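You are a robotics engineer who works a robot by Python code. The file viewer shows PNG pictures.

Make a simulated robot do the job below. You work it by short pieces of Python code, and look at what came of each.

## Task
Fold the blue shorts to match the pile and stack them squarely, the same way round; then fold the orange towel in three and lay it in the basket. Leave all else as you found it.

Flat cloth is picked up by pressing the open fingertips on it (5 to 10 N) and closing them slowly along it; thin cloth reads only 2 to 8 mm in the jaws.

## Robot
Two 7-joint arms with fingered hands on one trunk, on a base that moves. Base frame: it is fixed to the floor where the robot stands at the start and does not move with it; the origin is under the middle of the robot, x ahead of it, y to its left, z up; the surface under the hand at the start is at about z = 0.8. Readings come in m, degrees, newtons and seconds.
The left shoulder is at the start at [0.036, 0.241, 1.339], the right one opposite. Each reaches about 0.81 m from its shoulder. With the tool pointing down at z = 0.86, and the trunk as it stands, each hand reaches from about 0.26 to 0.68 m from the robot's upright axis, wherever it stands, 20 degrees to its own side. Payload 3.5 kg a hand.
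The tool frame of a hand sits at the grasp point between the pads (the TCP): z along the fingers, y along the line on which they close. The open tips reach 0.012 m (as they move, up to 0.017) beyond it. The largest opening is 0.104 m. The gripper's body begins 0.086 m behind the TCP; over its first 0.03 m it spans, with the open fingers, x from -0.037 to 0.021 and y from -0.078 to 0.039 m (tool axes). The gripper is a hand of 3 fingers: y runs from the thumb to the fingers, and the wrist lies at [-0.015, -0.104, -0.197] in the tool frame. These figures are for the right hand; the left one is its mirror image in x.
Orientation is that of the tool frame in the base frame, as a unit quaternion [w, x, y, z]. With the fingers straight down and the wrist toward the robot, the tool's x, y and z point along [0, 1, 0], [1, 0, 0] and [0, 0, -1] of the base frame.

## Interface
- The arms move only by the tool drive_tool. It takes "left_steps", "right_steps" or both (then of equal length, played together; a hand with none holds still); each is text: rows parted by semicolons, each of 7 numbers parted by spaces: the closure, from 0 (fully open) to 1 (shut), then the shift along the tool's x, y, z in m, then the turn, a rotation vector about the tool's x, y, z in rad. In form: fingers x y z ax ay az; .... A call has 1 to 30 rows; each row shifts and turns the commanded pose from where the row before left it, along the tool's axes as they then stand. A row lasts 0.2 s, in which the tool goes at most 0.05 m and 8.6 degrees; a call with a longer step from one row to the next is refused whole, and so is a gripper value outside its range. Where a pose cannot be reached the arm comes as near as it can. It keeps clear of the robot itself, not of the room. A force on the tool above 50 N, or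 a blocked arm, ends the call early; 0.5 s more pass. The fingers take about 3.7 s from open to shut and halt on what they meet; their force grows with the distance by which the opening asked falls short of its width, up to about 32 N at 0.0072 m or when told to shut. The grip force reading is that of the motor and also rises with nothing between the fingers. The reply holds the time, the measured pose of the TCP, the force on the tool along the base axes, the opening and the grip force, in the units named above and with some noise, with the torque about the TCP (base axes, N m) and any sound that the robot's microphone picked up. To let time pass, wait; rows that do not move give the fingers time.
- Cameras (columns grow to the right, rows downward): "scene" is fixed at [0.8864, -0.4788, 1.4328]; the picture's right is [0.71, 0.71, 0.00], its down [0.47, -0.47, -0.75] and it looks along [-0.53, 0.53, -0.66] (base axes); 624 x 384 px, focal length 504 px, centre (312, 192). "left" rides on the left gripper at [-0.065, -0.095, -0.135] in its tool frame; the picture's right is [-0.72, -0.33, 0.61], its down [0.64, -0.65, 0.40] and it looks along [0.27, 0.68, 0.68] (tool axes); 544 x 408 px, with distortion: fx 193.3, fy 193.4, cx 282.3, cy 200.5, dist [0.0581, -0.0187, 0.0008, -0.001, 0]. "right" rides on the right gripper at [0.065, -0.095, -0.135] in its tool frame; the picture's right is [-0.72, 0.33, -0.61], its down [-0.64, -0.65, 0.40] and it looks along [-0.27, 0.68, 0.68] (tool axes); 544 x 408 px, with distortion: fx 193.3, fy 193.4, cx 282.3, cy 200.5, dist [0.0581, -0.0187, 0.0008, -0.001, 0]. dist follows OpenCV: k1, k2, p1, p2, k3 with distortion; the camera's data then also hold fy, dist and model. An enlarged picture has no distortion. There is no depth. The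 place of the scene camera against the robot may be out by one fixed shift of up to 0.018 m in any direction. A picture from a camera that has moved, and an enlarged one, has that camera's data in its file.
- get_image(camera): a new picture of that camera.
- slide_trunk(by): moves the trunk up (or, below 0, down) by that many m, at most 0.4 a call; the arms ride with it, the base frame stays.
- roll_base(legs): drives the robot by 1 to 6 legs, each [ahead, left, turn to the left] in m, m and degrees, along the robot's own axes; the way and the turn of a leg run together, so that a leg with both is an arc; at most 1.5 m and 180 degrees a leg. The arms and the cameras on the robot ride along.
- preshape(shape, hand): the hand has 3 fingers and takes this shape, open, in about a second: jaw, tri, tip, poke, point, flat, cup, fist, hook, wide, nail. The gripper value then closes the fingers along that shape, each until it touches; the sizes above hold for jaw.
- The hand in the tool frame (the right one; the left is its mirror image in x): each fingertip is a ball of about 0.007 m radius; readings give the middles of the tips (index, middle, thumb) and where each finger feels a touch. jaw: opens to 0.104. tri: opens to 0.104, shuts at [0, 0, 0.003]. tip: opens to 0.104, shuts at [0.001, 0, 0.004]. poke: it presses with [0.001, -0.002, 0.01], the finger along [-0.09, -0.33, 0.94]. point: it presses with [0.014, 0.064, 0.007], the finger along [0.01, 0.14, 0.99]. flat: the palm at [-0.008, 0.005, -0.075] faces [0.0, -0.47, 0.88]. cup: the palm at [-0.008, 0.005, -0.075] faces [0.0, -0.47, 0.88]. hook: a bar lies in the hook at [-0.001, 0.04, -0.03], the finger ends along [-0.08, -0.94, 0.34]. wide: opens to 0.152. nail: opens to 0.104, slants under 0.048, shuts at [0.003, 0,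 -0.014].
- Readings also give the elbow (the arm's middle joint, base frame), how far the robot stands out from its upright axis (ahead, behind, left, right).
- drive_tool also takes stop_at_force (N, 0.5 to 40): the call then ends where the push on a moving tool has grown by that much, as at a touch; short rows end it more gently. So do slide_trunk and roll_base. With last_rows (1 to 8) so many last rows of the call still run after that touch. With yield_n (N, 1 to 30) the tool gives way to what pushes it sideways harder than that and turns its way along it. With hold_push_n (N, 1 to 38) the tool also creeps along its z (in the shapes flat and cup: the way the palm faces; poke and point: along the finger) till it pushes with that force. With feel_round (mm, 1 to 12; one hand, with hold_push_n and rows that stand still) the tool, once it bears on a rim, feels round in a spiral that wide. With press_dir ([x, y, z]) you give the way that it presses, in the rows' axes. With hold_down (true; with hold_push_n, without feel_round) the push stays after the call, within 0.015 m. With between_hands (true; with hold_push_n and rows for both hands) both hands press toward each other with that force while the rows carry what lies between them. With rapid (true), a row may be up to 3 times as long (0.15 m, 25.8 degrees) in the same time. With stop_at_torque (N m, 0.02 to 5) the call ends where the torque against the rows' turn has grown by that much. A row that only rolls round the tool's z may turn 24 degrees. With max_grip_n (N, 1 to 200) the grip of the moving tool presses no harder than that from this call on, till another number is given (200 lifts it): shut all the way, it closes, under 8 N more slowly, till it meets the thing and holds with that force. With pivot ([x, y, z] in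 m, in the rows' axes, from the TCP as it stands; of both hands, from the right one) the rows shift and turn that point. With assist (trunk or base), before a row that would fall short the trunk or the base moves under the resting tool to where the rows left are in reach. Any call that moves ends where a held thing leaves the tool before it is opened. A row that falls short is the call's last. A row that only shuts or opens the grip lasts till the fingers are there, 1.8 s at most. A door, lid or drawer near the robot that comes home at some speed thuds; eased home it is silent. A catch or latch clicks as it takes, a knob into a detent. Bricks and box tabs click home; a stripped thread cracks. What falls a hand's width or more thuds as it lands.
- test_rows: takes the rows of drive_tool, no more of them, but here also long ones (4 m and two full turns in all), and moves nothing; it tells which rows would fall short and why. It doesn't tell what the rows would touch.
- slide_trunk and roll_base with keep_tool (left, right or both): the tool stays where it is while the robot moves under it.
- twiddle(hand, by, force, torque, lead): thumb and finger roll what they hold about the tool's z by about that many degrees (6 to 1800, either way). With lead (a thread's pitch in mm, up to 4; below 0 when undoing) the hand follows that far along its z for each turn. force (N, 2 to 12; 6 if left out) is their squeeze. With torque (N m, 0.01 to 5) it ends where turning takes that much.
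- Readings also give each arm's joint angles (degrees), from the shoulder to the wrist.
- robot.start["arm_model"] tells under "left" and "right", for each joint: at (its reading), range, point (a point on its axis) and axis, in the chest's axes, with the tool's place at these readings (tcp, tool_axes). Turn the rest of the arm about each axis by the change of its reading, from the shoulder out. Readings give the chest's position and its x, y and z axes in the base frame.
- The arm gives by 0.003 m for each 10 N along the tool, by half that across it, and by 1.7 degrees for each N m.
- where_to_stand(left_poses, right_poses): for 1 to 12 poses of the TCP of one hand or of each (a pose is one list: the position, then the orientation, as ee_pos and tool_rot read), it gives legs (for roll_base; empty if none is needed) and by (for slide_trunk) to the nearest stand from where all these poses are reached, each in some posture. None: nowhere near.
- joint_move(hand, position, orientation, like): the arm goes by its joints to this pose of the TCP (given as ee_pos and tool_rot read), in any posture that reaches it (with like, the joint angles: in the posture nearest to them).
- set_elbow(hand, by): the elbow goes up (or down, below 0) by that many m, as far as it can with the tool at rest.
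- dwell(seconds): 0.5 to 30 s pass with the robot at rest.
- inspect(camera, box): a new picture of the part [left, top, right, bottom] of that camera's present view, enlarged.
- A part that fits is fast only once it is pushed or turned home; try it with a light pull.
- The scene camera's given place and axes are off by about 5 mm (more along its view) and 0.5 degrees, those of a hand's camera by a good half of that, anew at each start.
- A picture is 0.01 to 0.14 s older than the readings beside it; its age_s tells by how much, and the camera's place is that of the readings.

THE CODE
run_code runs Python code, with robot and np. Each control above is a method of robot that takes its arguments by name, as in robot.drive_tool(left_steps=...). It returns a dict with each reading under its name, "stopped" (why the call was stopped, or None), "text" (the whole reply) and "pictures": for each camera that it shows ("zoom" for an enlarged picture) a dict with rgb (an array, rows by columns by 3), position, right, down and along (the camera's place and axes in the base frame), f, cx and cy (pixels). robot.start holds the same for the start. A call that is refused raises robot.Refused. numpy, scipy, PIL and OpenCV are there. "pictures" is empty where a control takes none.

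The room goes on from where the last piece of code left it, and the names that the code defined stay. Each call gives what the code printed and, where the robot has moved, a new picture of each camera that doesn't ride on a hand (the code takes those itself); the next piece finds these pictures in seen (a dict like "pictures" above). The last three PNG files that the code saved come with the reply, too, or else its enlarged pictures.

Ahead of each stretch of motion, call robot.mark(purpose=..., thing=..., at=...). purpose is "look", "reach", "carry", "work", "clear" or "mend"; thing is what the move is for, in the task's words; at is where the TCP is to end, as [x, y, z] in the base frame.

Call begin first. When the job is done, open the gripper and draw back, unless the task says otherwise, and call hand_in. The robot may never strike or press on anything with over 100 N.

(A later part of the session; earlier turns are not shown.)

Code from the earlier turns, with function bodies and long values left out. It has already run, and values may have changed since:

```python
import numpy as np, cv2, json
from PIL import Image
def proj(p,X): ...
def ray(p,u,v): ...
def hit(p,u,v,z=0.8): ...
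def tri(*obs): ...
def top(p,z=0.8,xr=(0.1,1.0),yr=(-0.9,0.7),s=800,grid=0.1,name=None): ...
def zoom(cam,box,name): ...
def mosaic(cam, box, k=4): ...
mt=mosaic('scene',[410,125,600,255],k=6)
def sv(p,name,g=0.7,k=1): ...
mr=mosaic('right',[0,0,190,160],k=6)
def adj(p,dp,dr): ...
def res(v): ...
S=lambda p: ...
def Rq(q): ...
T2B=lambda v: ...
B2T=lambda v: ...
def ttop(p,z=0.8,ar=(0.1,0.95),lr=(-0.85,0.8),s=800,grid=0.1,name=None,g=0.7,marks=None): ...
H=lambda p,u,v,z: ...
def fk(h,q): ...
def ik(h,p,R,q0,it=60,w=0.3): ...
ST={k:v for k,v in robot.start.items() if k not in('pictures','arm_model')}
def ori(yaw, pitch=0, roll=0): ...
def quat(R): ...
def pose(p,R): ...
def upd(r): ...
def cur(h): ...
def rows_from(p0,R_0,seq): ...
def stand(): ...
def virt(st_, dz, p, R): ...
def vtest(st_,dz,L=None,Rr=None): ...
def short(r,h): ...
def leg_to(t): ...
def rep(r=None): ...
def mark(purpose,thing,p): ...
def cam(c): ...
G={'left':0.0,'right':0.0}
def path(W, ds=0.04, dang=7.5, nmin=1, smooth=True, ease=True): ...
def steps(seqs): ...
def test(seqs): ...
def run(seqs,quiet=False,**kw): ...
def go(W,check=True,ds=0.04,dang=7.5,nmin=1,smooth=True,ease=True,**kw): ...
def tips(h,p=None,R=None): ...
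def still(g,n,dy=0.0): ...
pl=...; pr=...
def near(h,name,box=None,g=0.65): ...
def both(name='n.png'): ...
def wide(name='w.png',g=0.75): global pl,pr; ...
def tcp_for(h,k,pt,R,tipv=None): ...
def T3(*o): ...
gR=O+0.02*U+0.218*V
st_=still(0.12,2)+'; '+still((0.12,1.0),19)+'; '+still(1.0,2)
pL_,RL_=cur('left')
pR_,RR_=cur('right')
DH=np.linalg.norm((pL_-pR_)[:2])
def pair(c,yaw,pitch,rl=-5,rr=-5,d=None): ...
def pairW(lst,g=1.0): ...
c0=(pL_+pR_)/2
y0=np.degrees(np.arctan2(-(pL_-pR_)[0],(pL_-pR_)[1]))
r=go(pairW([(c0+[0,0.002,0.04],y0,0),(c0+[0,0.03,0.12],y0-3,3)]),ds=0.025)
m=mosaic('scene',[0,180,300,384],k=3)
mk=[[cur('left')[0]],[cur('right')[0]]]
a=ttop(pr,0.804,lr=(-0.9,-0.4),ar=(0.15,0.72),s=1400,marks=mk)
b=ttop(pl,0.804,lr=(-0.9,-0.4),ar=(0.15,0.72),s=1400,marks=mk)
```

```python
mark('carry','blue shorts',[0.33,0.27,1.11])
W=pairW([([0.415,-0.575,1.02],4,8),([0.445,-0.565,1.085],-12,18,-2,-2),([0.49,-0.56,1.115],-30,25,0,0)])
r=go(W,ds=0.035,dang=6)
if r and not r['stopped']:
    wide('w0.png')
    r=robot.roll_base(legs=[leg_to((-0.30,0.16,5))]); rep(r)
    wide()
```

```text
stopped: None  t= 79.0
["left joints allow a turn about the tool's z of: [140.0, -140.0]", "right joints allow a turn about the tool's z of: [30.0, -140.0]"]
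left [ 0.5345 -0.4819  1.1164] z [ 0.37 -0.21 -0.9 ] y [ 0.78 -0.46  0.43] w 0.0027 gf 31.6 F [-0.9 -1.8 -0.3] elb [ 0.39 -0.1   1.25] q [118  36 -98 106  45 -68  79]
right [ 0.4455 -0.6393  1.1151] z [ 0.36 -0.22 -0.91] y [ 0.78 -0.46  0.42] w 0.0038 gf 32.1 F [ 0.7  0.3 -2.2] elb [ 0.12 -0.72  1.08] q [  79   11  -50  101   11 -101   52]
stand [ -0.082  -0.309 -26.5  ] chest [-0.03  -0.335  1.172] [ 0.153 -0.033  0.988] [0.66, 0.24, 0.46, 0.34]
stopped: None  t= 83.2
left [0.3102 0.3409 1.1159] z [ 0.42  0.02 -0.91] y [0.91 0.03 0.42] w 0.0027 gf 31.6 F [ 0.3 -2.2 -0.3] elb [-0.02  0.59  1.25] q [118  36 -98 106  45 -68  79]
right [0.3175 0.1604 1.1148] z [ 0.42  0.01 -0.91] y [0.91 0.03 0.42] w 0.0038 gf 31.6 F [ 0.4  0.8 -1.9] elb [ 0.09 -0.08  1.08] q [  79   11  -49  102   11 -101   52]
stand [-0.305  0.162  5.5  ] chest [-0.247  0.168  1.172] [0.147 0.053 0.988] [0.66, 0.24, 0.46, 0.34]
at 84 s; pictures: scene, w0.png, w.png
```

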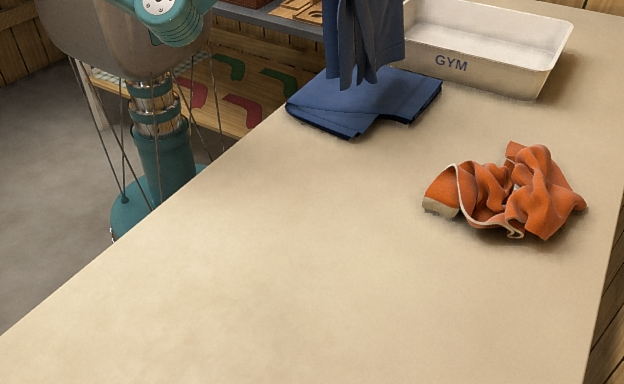

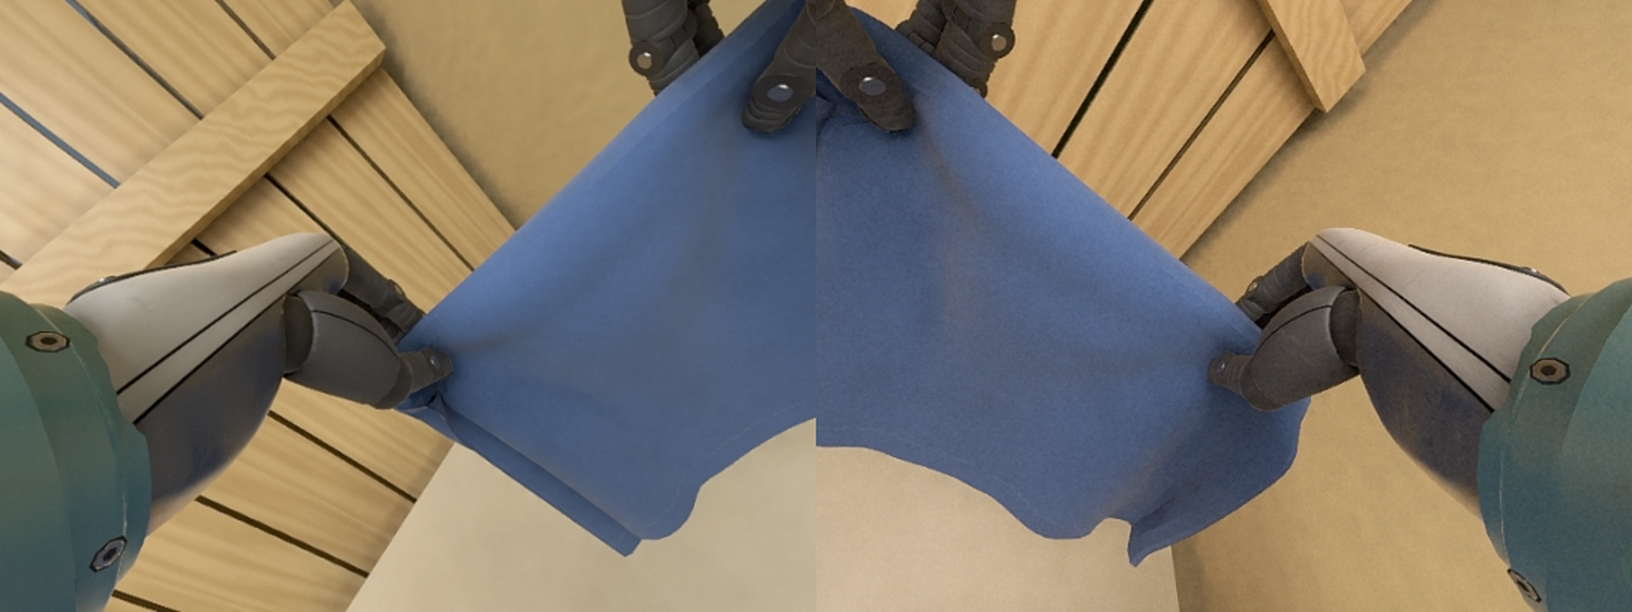

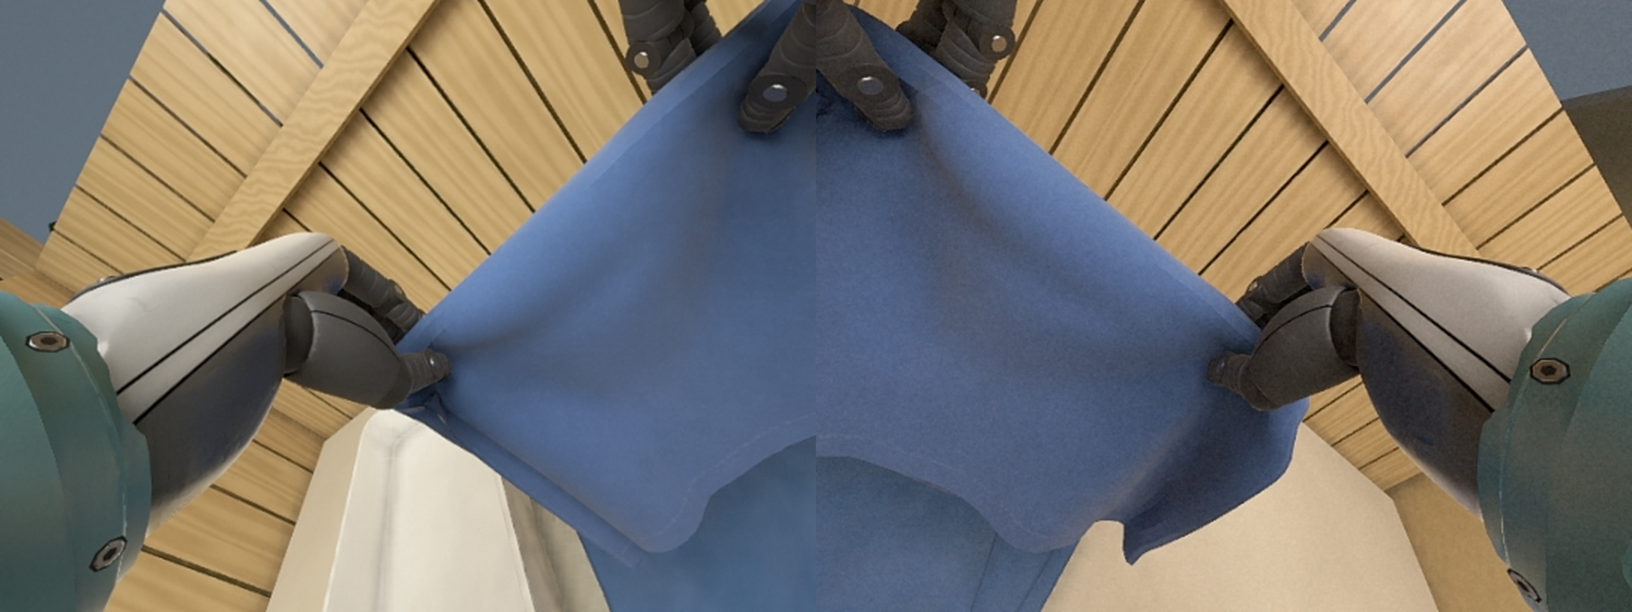

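```python
m=mosaic('scene',[275,0,455,150],k=6); sv(m,'m.png',0.45)
print(ST['left_fingertips'],ST['right_fingertips'])
A5=mosaic('right',[0,100,350,408],k=2.5); sv(A5,'a.png',0.5)
B5=mosaic('left',[230,100,544,408],k=2.5); sv(B5,'b.png',0.5)
```

```text
[[-0.0054, 0.0097, 0.0042], [0.0105, 0.0087, 0.0025], [-0.0029, -0.0063, 0.0022]] [[0.0072, 0.01, 0.004], [-0.0099, 0.0104, 0.0035], [-0.0016, -0.0071, 0.0023]]
at 89 s; pictures: m.png, a.png, b.png
```

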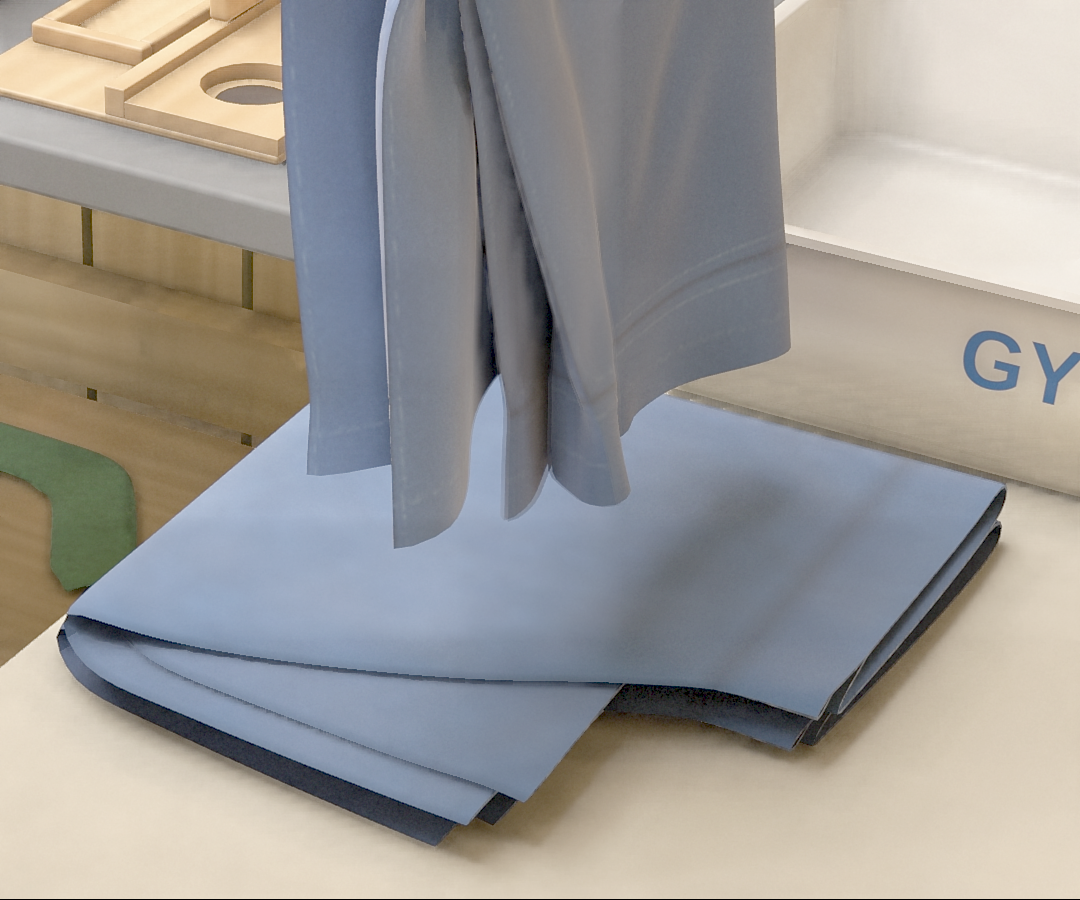

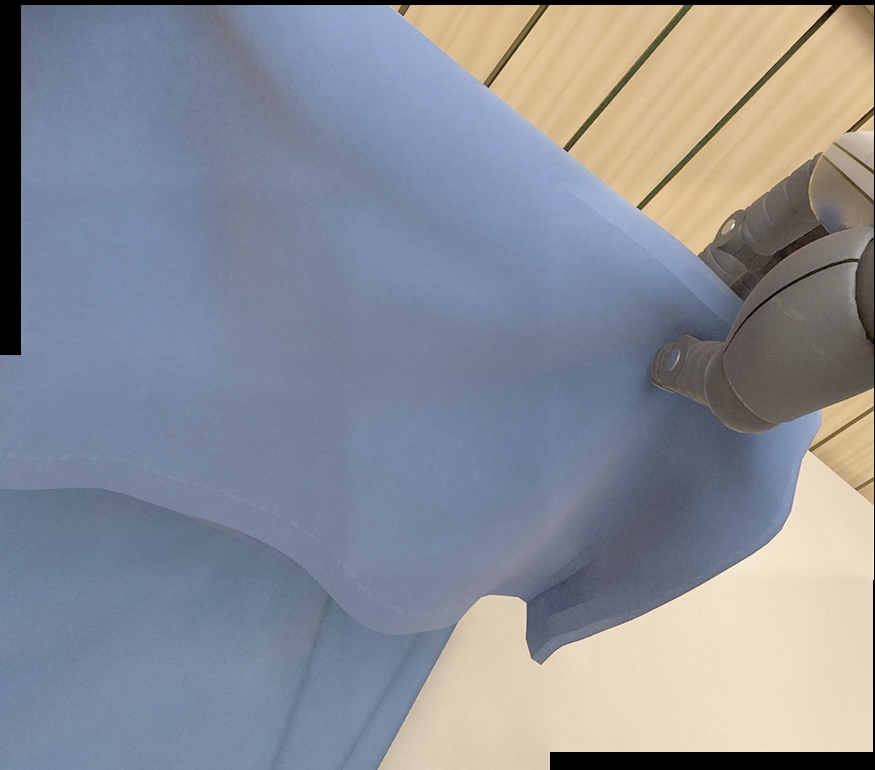

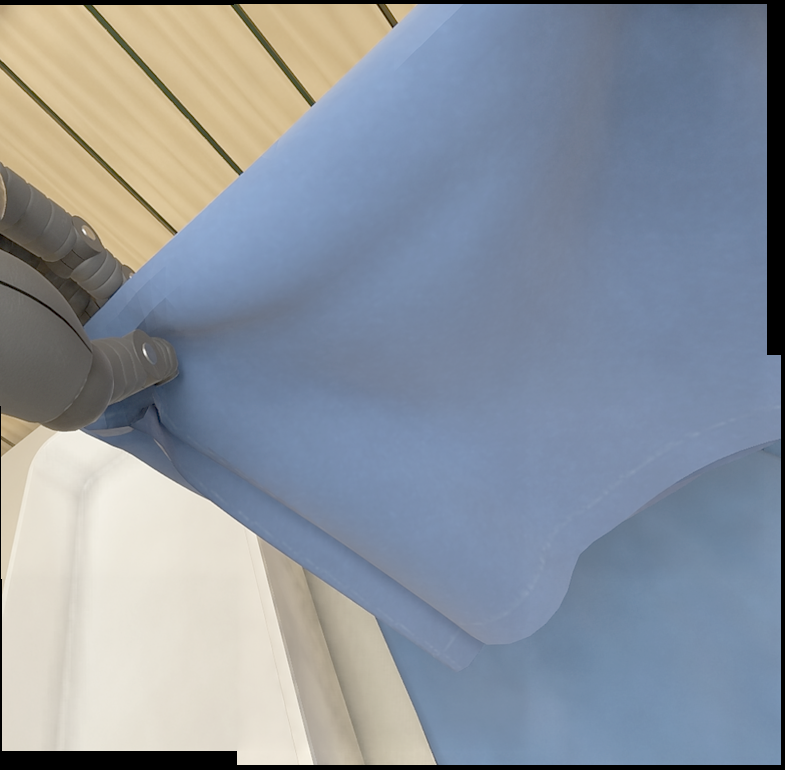

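```python
for n,(u,v,z) in dict(foldR=(68,615,.825),waistL=(1004,485,.827),waistR=(818,718,.827),hem=(526,800,.822)).items(): print(n,H(S(m),u,v,z))
for z in [0.86,0.88,0.90]: print(z,H(S(m),790,348,z),H(S(m),395,547,z),H(S(m),308,474,z))
mark('carry','blue shorts',[0.215,0.283,0.856])
lst=[([0.42,0.275,1.115],1,30,0,0),([0.485,0.283,1.085],0,35,0,0),([0.425,0.283,1.005],0,40,0,0),([0.355,0.283,0.945],0,45,0,0),([0.28,0.283,0.892],0,50,0,0),([0.222,0.283,0.860],0,52,0,0)]
s=path(pairW(lst),ds=0.025); t=test(s); print(len(s['left']),t)
```

```text
foldR [0.1746 0.1313 0.825 ]
waistL [0.4431 0.405  0.827 ]
waistR [0.4451 0.2093 0.827 ]
hem [0.3756 0.1158 0.822 ]
0.86 [0.3453 0.4074 0.86  ] [0.2839 0.1854 0.86  ] [0.2295 0.216  0.86  ]
0.88 [0.3591 0.3689 0.88  ] [0.2998 0.1547 0.88  ] [0.2473 0.1842 0.88  ]
0.9 [0.3728 0.3303 0.9   ] [0.3157 0.124  0.9   ] [0.2651 0.1525 0.9   ]
24 every row is in reach
at 89 s; pictures: scene
```

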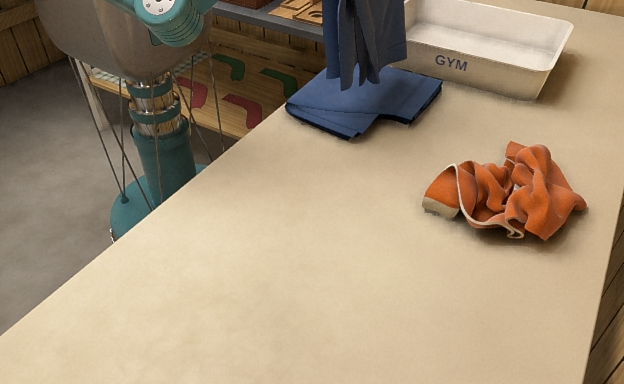

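```python
lst=[([0.44,0.275,1.118],1,30,0,0),([0.512,0.283,1.088],0,36,0,0),([0.44,0.283,1.02],0,41,0,0),([0.365,0.283,0.955],0,45,0,0),([0.285,0.283,0.895],0,50,0,0),([0.222,0.283,0.860],0,52,0,0)]
r=go(pairW(lst),ds=0.024)
wide()
m=mosaic('scene',[265,10,465,160],k=5); sv(m,'m.png',0.45)
```

```text
stopped: None  t= 95.0
["left joints allow a turn about the tool's z of: [110.0, -170.0]", "right joints allow a turn about the tool's z of: [80.0, -140.0]"]
left [0.2217 0.3736 0.86  ] z [ 0.79 -0.   -0.62] y [ 0.62 -0.    0.79] w 0.0027 gf 31.5 F [-0.3 -3.9  1.8] elb [-0.09  0.62  1.02] q [  61   46 -102  113  -48  -74  113]
right [0.2219 0.1918 0.8598] z [ 0.78 -0.   -0.62] y [ 0.62 -0.    0.78] w 0.0035 gf 32.2 F [ 2.2  1.5 -0.8] elb [-0.01 -0.1   0.94] q [ 50  15 -90  99 -48 -92  94]
stand [-0.305  0.162  5.5  ] chest [-0.247  0.168  1.171] [0.148 0.053 0.988] [0.56, 0.24, 0.5, 0.34]
at 97 s; pictures: scene, w.png, m.png
```

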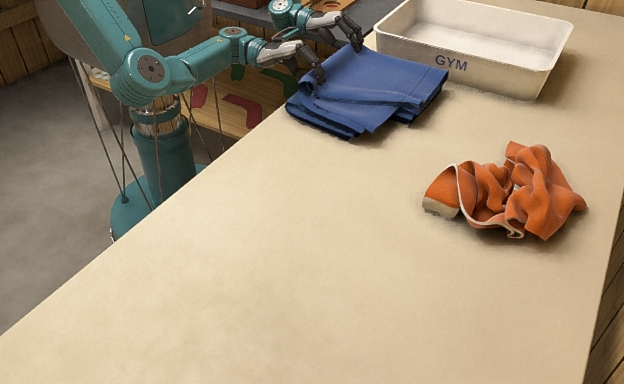

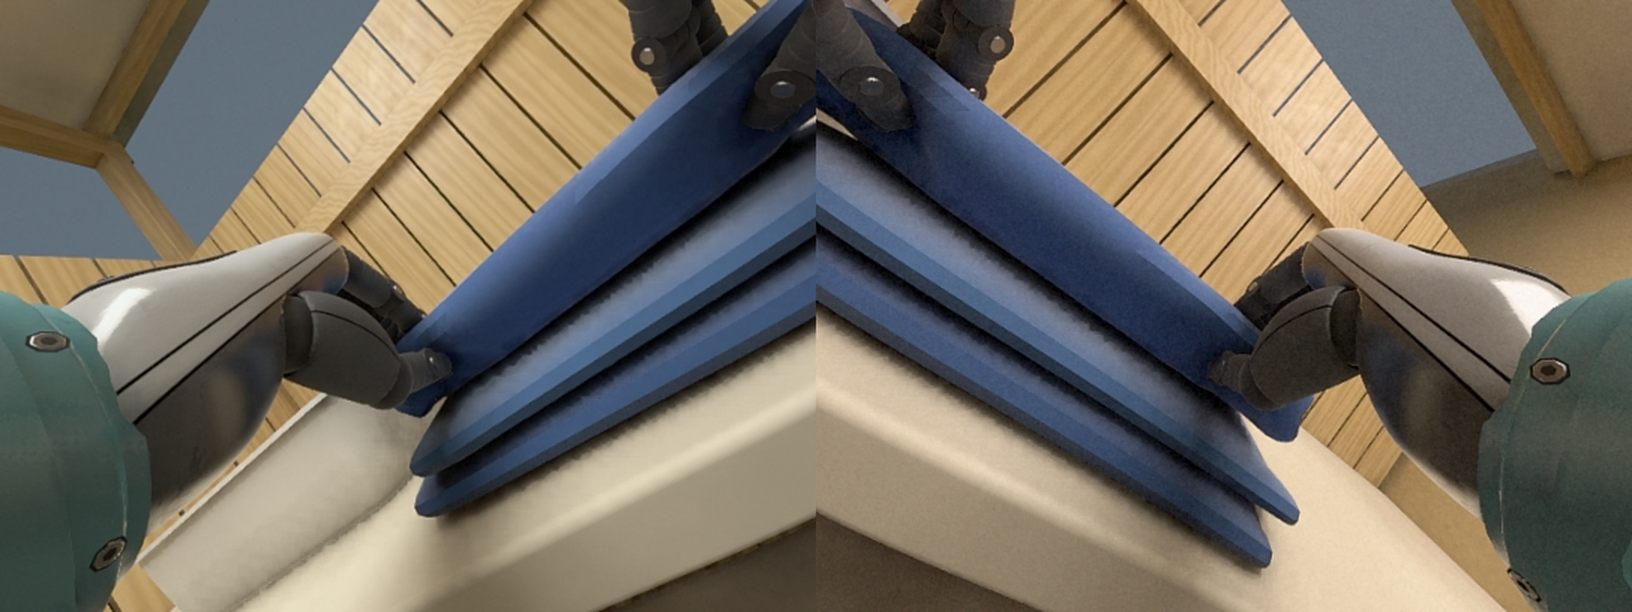

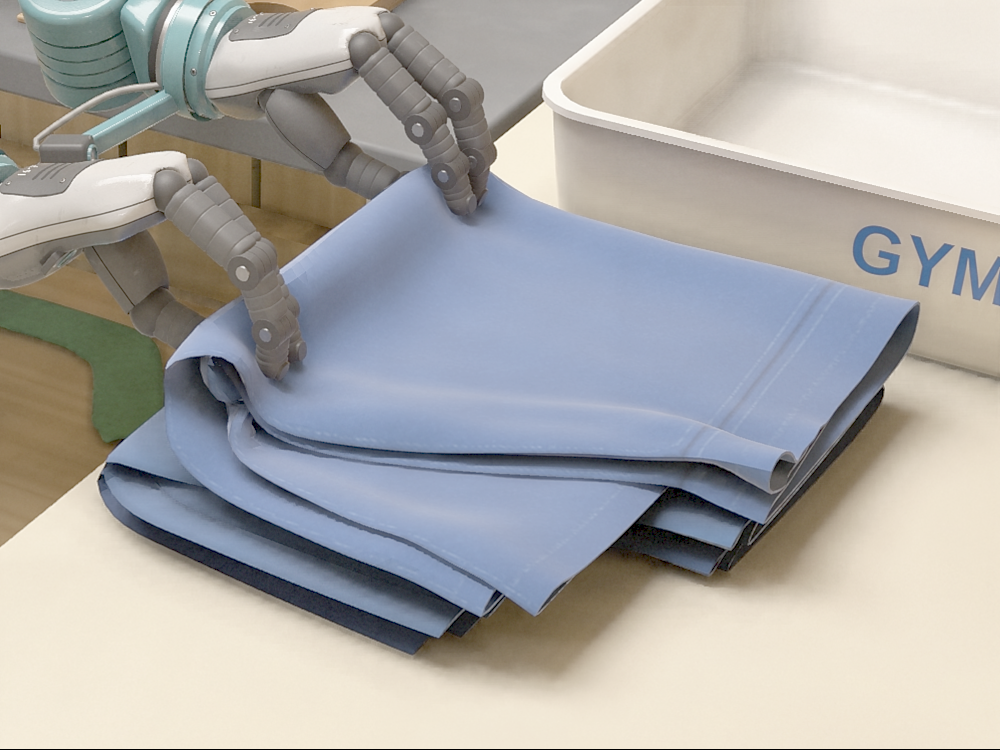

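```python
for n,(u,v,zs) in dict(waistL=(918,302,[.845,.855]),waistRlow=(762,523,[.83,.835]),hem=(536,613,[.825,.833]),hem2=(484,615,[.825,.83]),foldR=(167,368,[.85,.86])).items(): print(n,[H(S(m),u,v,z) for z in zs])
# near edges from the hand cameras
for nm,p_,(u,v),z in [('pile top fold L',pl,(412/1.5,470/1.5),.822),('pile low fold L',pl,(417/1.5,510/1.5),.806),('pile top fold R',pr,((1297-816)/1.5,518/1.5),.822),('pile low R',pr,((1270-816)/1.5,562/1.5),.806)]: print(nm,H(p_,u,v,z))
pile=[(0.175,0.131),(0.177,0.406),(0.443,0.405),(0.445,0.209),(0.376,0.195),(0.376,0.116)]
ttop(S(m),0.842,ar=(0.1,0.55),lr=(0.0,0.55),s=2000,grid=0.05,name='tt.png',g=0.5,marks=[pile])
```

```text
waistL [array([0.447 , 0.4285, 0.845 ]), array([0.452 , 0.4094, 0.855 ])]
waistRlow [array([0.4501, 0.2302, 0.83  ]), array([0.4524, 0.2225, 0.835 ])]
hem [array([0.3932, 0.1246, 0.825 ]), array([0.3978, 0.1138, 0.833 ])]
hem2 [array([0.3753, 0.112 , 0.825 ]), array([0.3783, 0.1054, 0.83  ])]
foldR [array([0.1765, 0.1802, 0.85  ]), array([0.1861, 0.1652, 0.86  ])]
pile top fold L [0.1968 0.4134 0.822 ]
pile low fold L [0.1931 0.4223 0.806 ]
pile top fold R [0.182  0.1265 0.822 ]
pile low R [0.169  0.1385 0.806 ]
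at 97 s; pictures: tt.png
```

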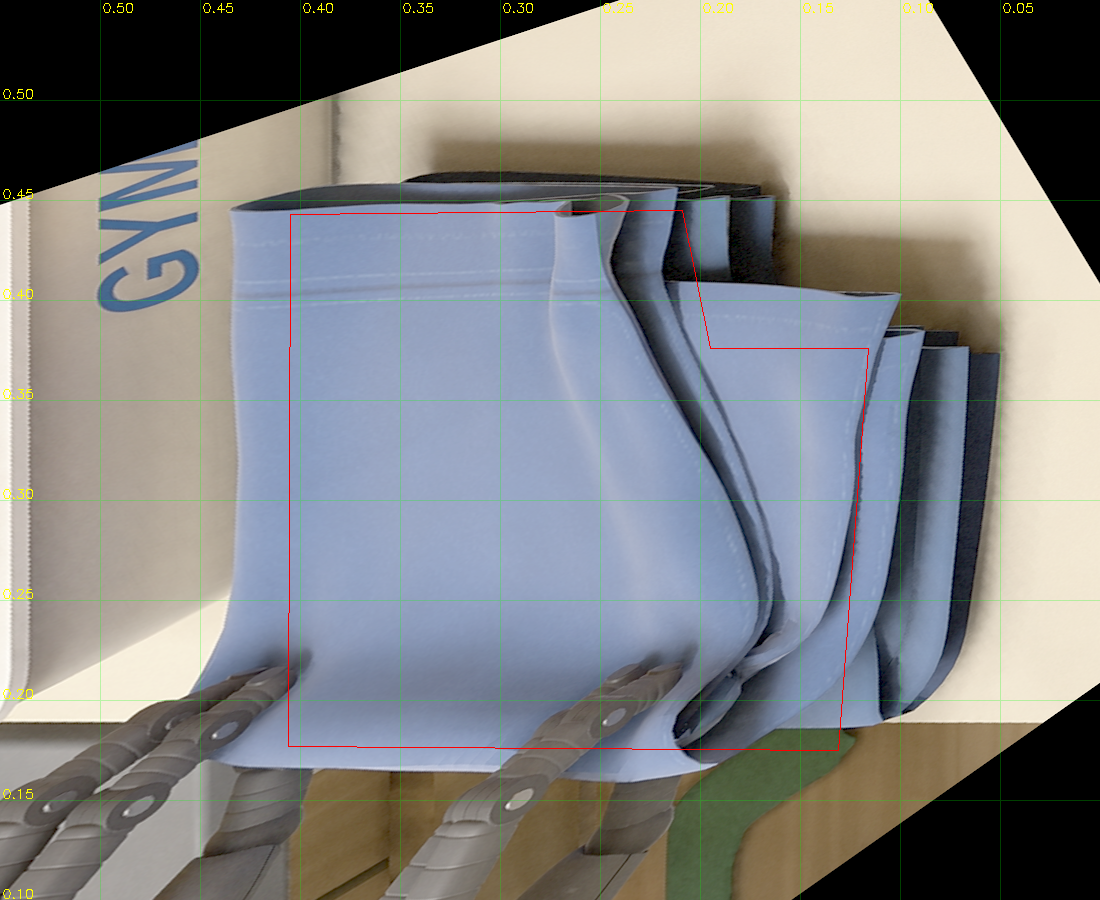

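```python
mark('carry','blue shorts',[0.213,0.279,0.856])
r=go(pairW([([0.213,0.279,0.856],0,53,0,0,0.180)]),nmin=2)
mark('clear','blue shorts',[0.13,0.279,0.92])
W1=pairW([([0.213,0.279,0.861],0,53,0,0,0.180)],g=0.68)
r=go(W1,nmin=1,ease=False,check=False) if False else run({h:w for h,w in W1.items()},quiet=True)
r=run({h:[w[0]]*2 for h,w in W1.items()},quiet=True) if min(ST['left_width'],ST['right_width'])<0.025 else r
rep(r)
W=pairW([([0.185,0.279,0.878],0,53,0,0,0.180)],g=0.6); W2=pairW([([0.135,0.279,0.915],0,48,0,0,0.185)],g=0.5)
r=go({h:W[h]+W2[h] for h in W},ds=0.014)
wide()
m=mosaic('scene',[265,10,465,160],k=5); sv(m,'m.png',0.45)
ttop(S(m),0.842,ar=(0.1,0.55),lr=(0.0,0.55),s=2000,grid=0.05,name='tt.png',g=0.5,marks=[pile])
```

```text
stopped: None  t= 97.7
["left joints allow a turn about the tool's z of: [110.0, -170.0]", "right joints allow a turn about the tool's z of: [80.0, -150.0]"]
left [0.2131 0.3695 0.8563] z [ 0.8   0.01 -0.6 ] y [0.6 0.  0.8] w 0.0027 gf 31.6 F [-1.1 -2.4  2.2] elb [-0.09  0.62  1.02] q [  60   45 -102  113  -50  -76  113]
right [0.2129 0.1896 0.856 ] z [ 0.8 -0.  -0.6] y [0.6 0.  0.8] w 0.0035 gf 31.6 F [ 2.4  1.  -0.7] elb [-0.01 -0.1   0.94] q [ 48  15 -91  99 -51 -93  95]
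stand [-0.305  0.162  5.5  ] chest [-0.247  0.168  1.171] [0.148 0.053 0.988] [0.56, 0.24, 0.5, 0.34]
stopped: None  t= 98.5
["left joints allow a turn about the tool's z of: [110.0, -170.0]", "right joints allow a turn about the tool's z of: [80.0, -150.0]"]
left [0.2132 0.3692 0.8604] z [ 0.8  0.  -0.6] y [ 0.6  -0.01  0.8 ] w 0.0251 gf 0.1 F [-1.3 -2.6  1.6] elb [-0.09  0.62  1.02] q [  60   46 -102  114  -50  -76  113]
right [0.2129 0.1883 0.8608] z [ 0.8  0.  -0.6] y [ 0.6 -0.   0.8] w 0.0254 gf 0.3 F [ 0.6  0.  -1. ] elb [-0.01 -0.1   0.94] q [ 49  15 -91 101 -50 -93  94]
stand [-0.305  0.162  5.5  ] chest [-0.247  0.168  1.171] [0.148 0.053 0.988] [0.56, 0.24, 0.5, 0.34]
NOT RUN: right hand would fall short: row 7 (row 7: the arm would meet the robot's body; short by 0.005 m and 0.0 degrees; the last pose is in reach with the trunk moved by 0.05 m; with assist the robot looks for a place from which the rows are in reach)
at 99 s; pictures: scene, w.png, m.png, tt.png
```

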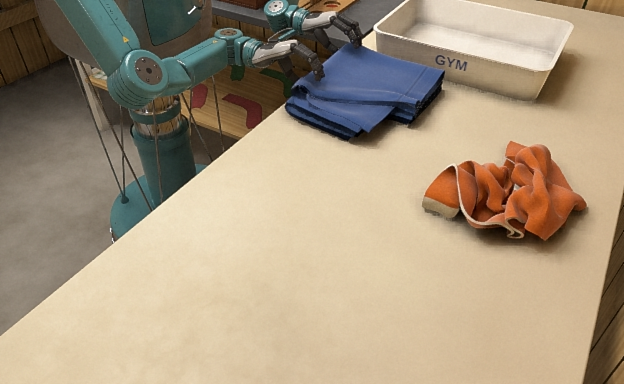

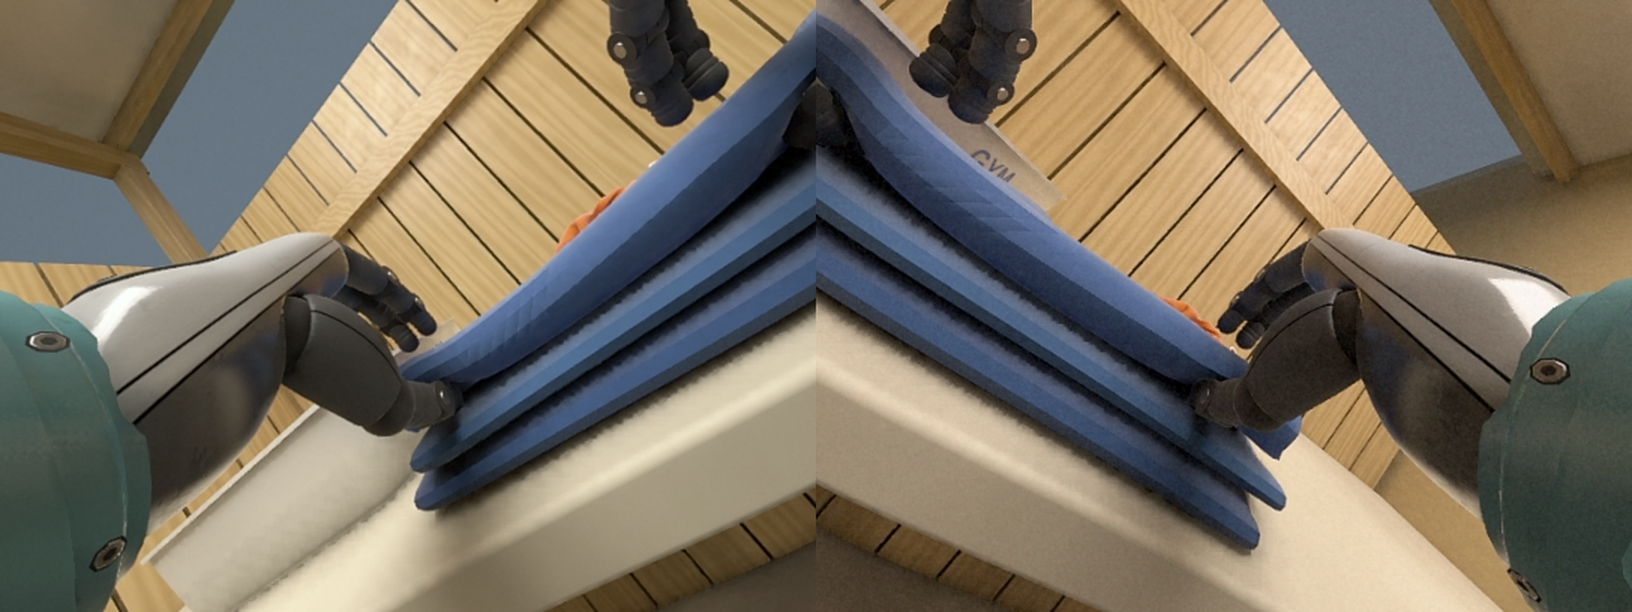

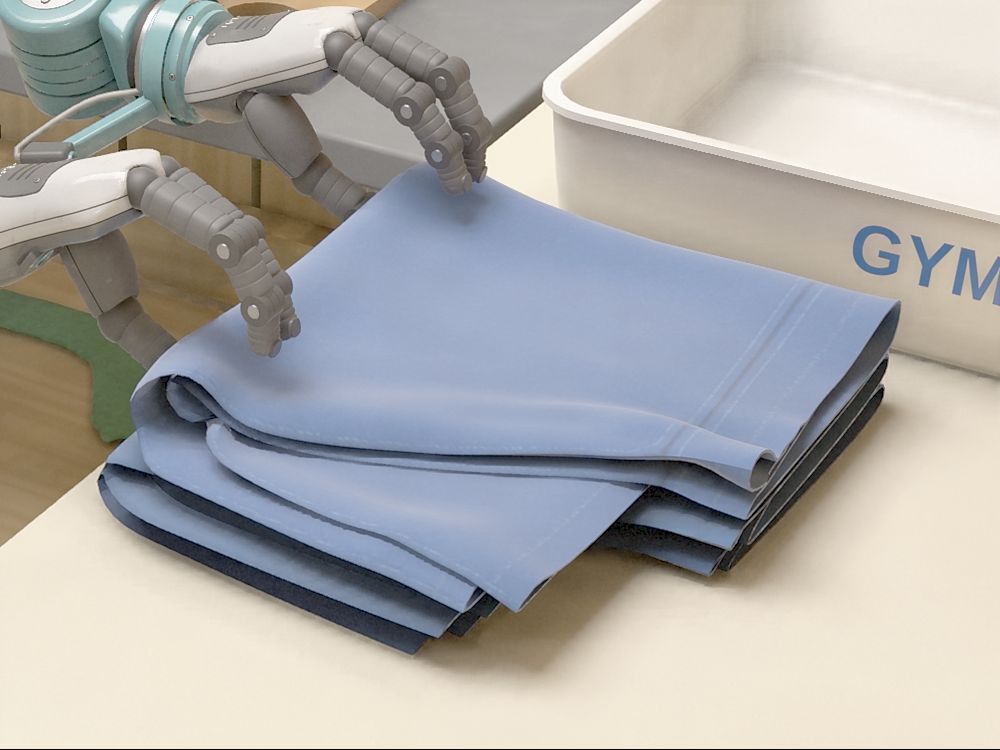

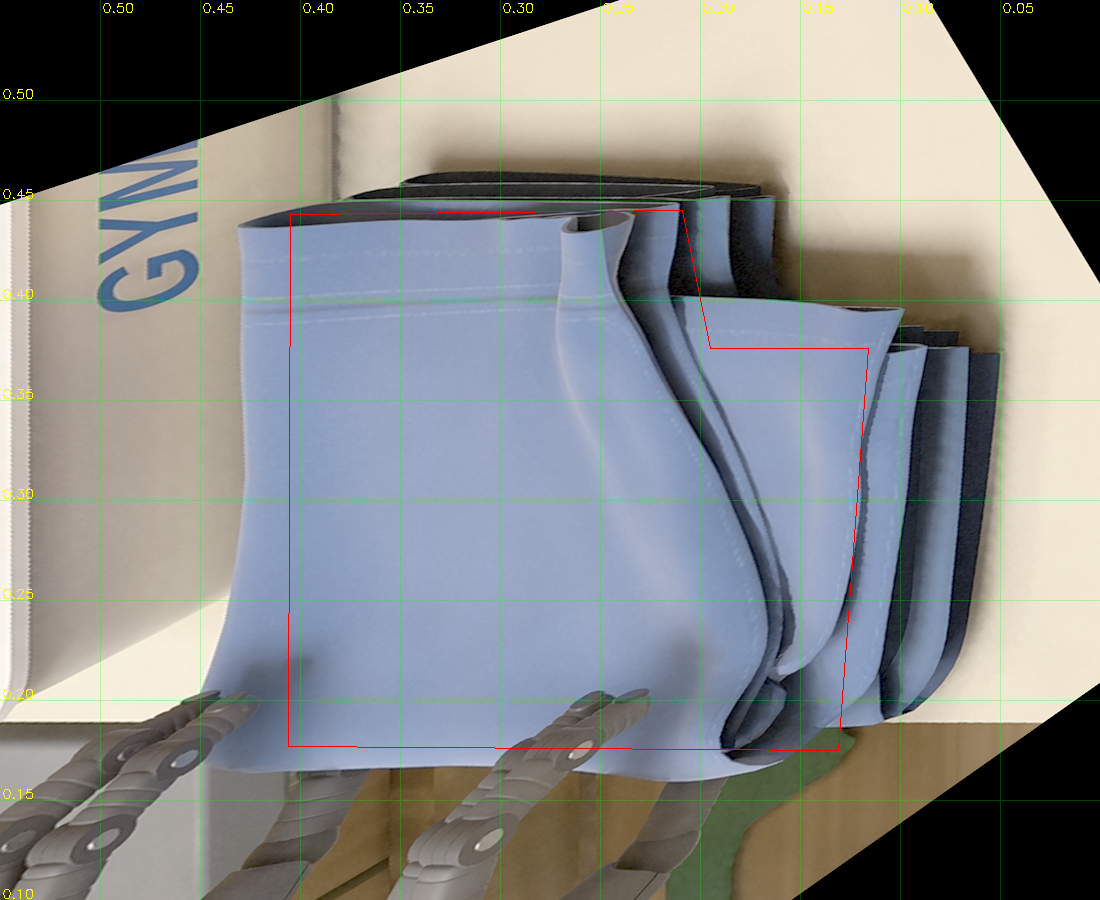

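```python
mark('clear','blue shorts',[0.16,0.279,0.97])
Ws=[pairW([([0.185,0.279,0.868],0,53,0,0,0.181)],g=0.66),pairW([([0.158,0.279,0.882],0,48,0,0,0.183)],g=0.62),pairW([([0.158,0.275,0.925],0,38,0,0,0.19)],g=0.55),pairW([([0.19,0.265,1.0],0,25,0,0,0.21)],g=0.45)]
r=go({h:sum([w[h] for w in Ws],[]) for h in ['left','right']},ds=0.02)
wide()
m=mosaic('scene',[265,10,465,160],k=5); sv(m,'m.png',0.45)
ttop(S(m),0.845,ar=(0.1,0.55),lr=(0.0,0.55),s=2000,grid=0.05,name='tt.png',g=0.5,marks=[pile])
```

```text
stopped: None  t= 101.6
["left joints allow a turn about the tool's z of: [250.0, -80.0]", "right joints allow a turn about the tool's z of: [30.0, -270.0]"]
left [0.1892 0.3698 1.0001] z [ 0.42 -0.01 -0.91] y [0.91 0.   0.42] w 0.0562 gf 0.0 F [-0.3 -0.9  0.9] elb [-0.08  0.65  1.13] q [ 86  54 -84 137  21 -80  82]
right [0.1898 0.1606 1.0006] z [ 0.42 -0.   -0.91] y [0.91 0.   0.42] w 0.0564 gf 0.1 F [ 0.5 -0.  -0.9] elb [ 0.   -0.06  0.95] q [  48    6  -53  128  -18 -112   48]
stand [-0.305  0.162  5.5  ] chest [-0.247  0.168  1.171] [0.148 0.052 0.988] [0.56, 0.24, 0.53, 0.33]
at 102 s; pictures: scene, w.png, m.png, tt.png
```

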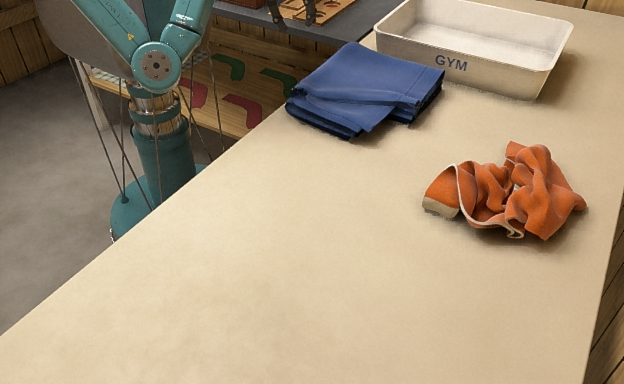

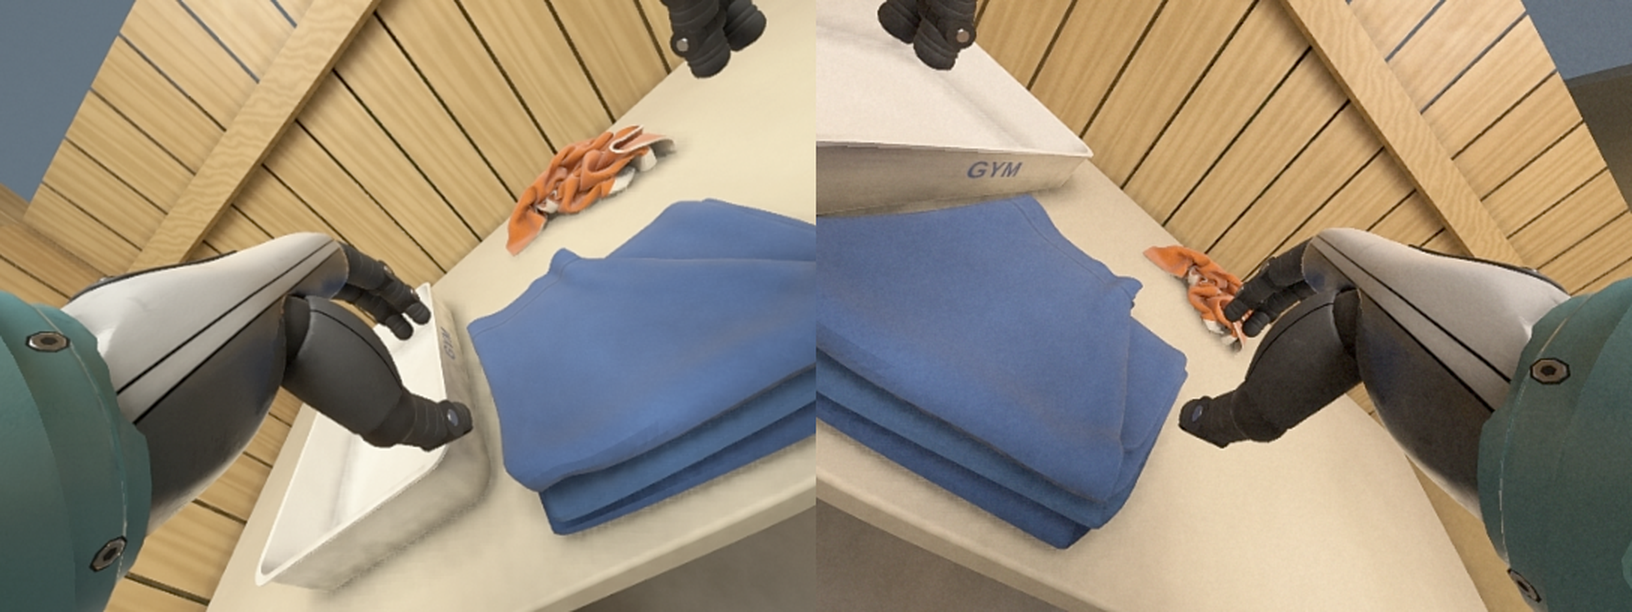

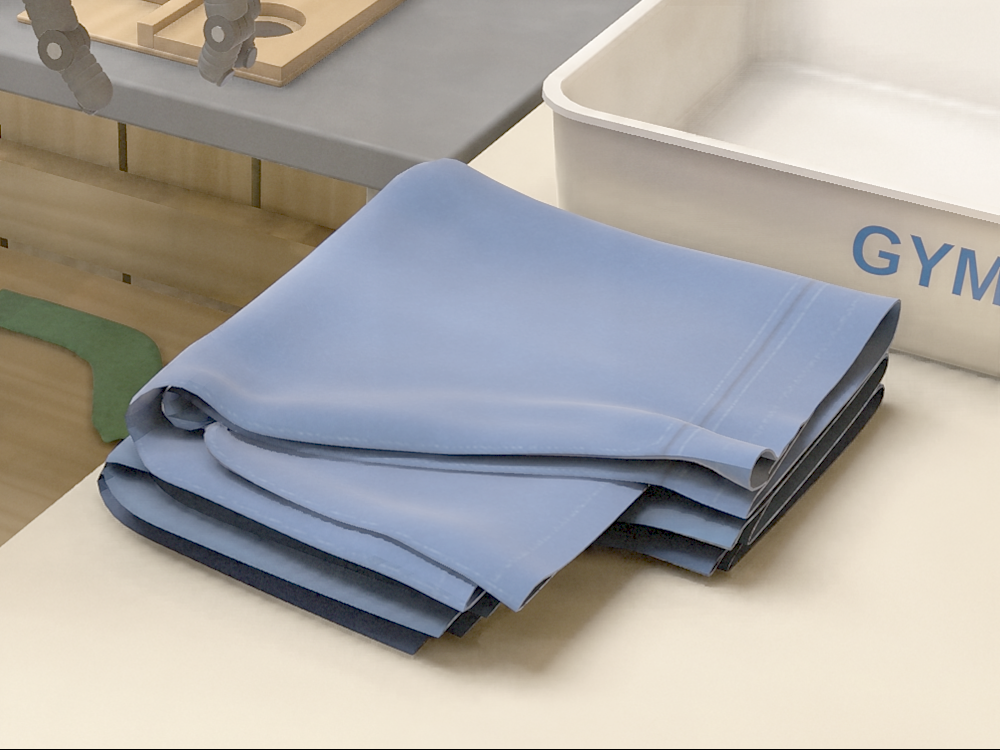

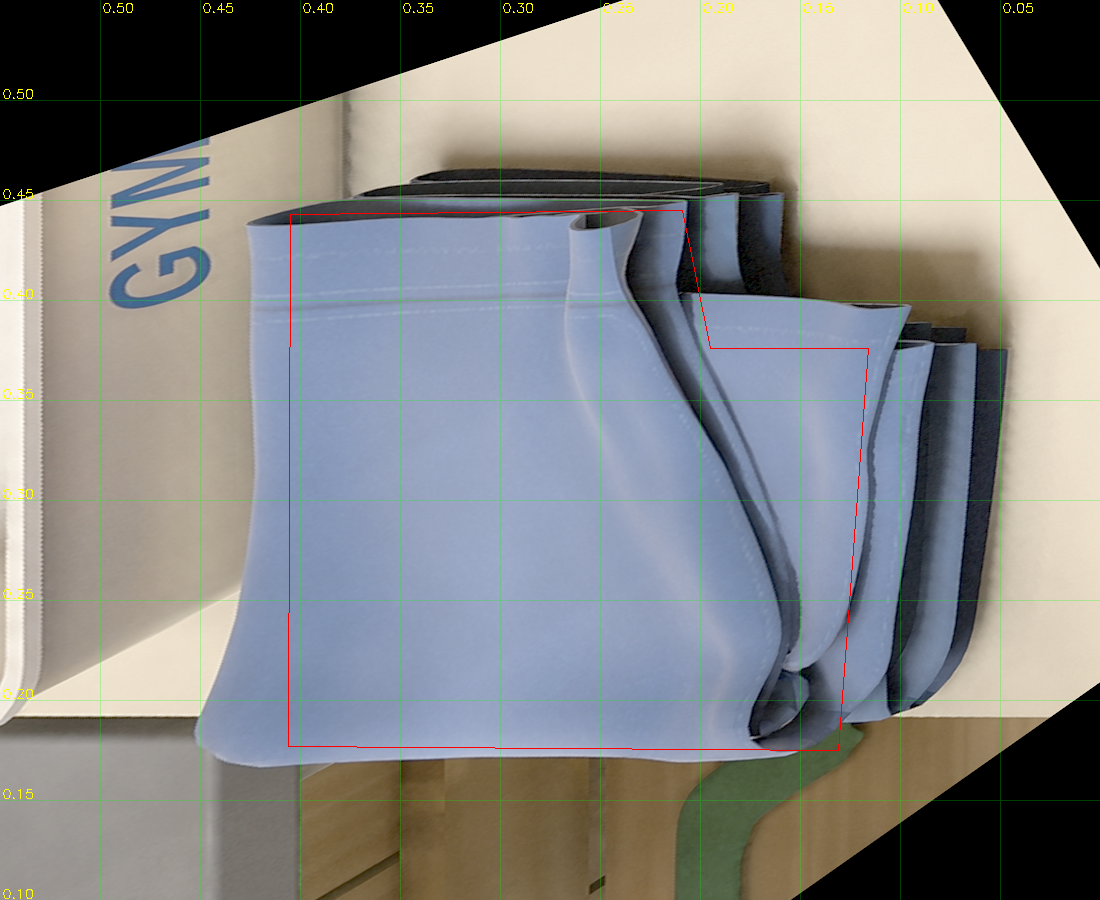

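```python
a=ttop(pl,0.845,ar=(0.1,0.55),lr=(0.05,0.5),s=1500,grid=0.05,marks=[pile]); b=ttop(pr,0.845,ar=(0.1,0.55),lr=(0.05,0.5),s=1500,grid=0.05,marks=[pile])
Image.fromarray(np.hstack([a,b])).save('tt.png')
smt=S(mt)
print('C1');T3((smt,72,496),(mr,648,905))
print('C1 band top');T3((smt,85,430),(mr,648,847))
print('band other end');T3((smt,292,499),(mr,781,752))
print('loop top');T3((smt,262,232),(mr,385,520))
print('C2?');T3((smt,810,692),(mr,1012,525))
print('C2b?');T3((smt,690,615),(mr,958,513))
print('C4');T3((smt,556,187),(mr,44,160))
ml3=mosaic('left',[325,70,465,180],k=6); sv(ml3,'a.png',0.7)
mr3=mosaic('right',[205,150,305,245],k=6); sv(mr3,'b.png',0.7,1.4)
```

```text
C1
[ 0.5614 -0.0097  0.7999] [array([ 0.1, -0.1]), array([0.1, 0.2])]
C1 band top
[ 0.5614 -0.0098  0.8268] [array([ 0.1, -0.1]), array([0.1, 0.2])]
band other end
[ 0.621  -0.0078  0.8216] [array([-14.1,  11.2]), array([ -5.8, -18.2])]
loop top
[0.5846 0.0569 0.8653] [array([-2.,  2.]), array([-1.9, -4.1])]
C2?
[ 0.7684 -0.0058  0.8212] [array([-7.7,  7.2]), array([-2. , -8.5])]
C2b?
[ 0.735  -0.002   0.8348] [array([ 4.7, -4.7]), array([1.6, 6. ])]
C4
[0.6504 0.1679 0.8373] [array([ 1.4, -1.9]), array([2.5, 4.1])]
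at 102 s; pictures: tt.png, a.png, b.png
```

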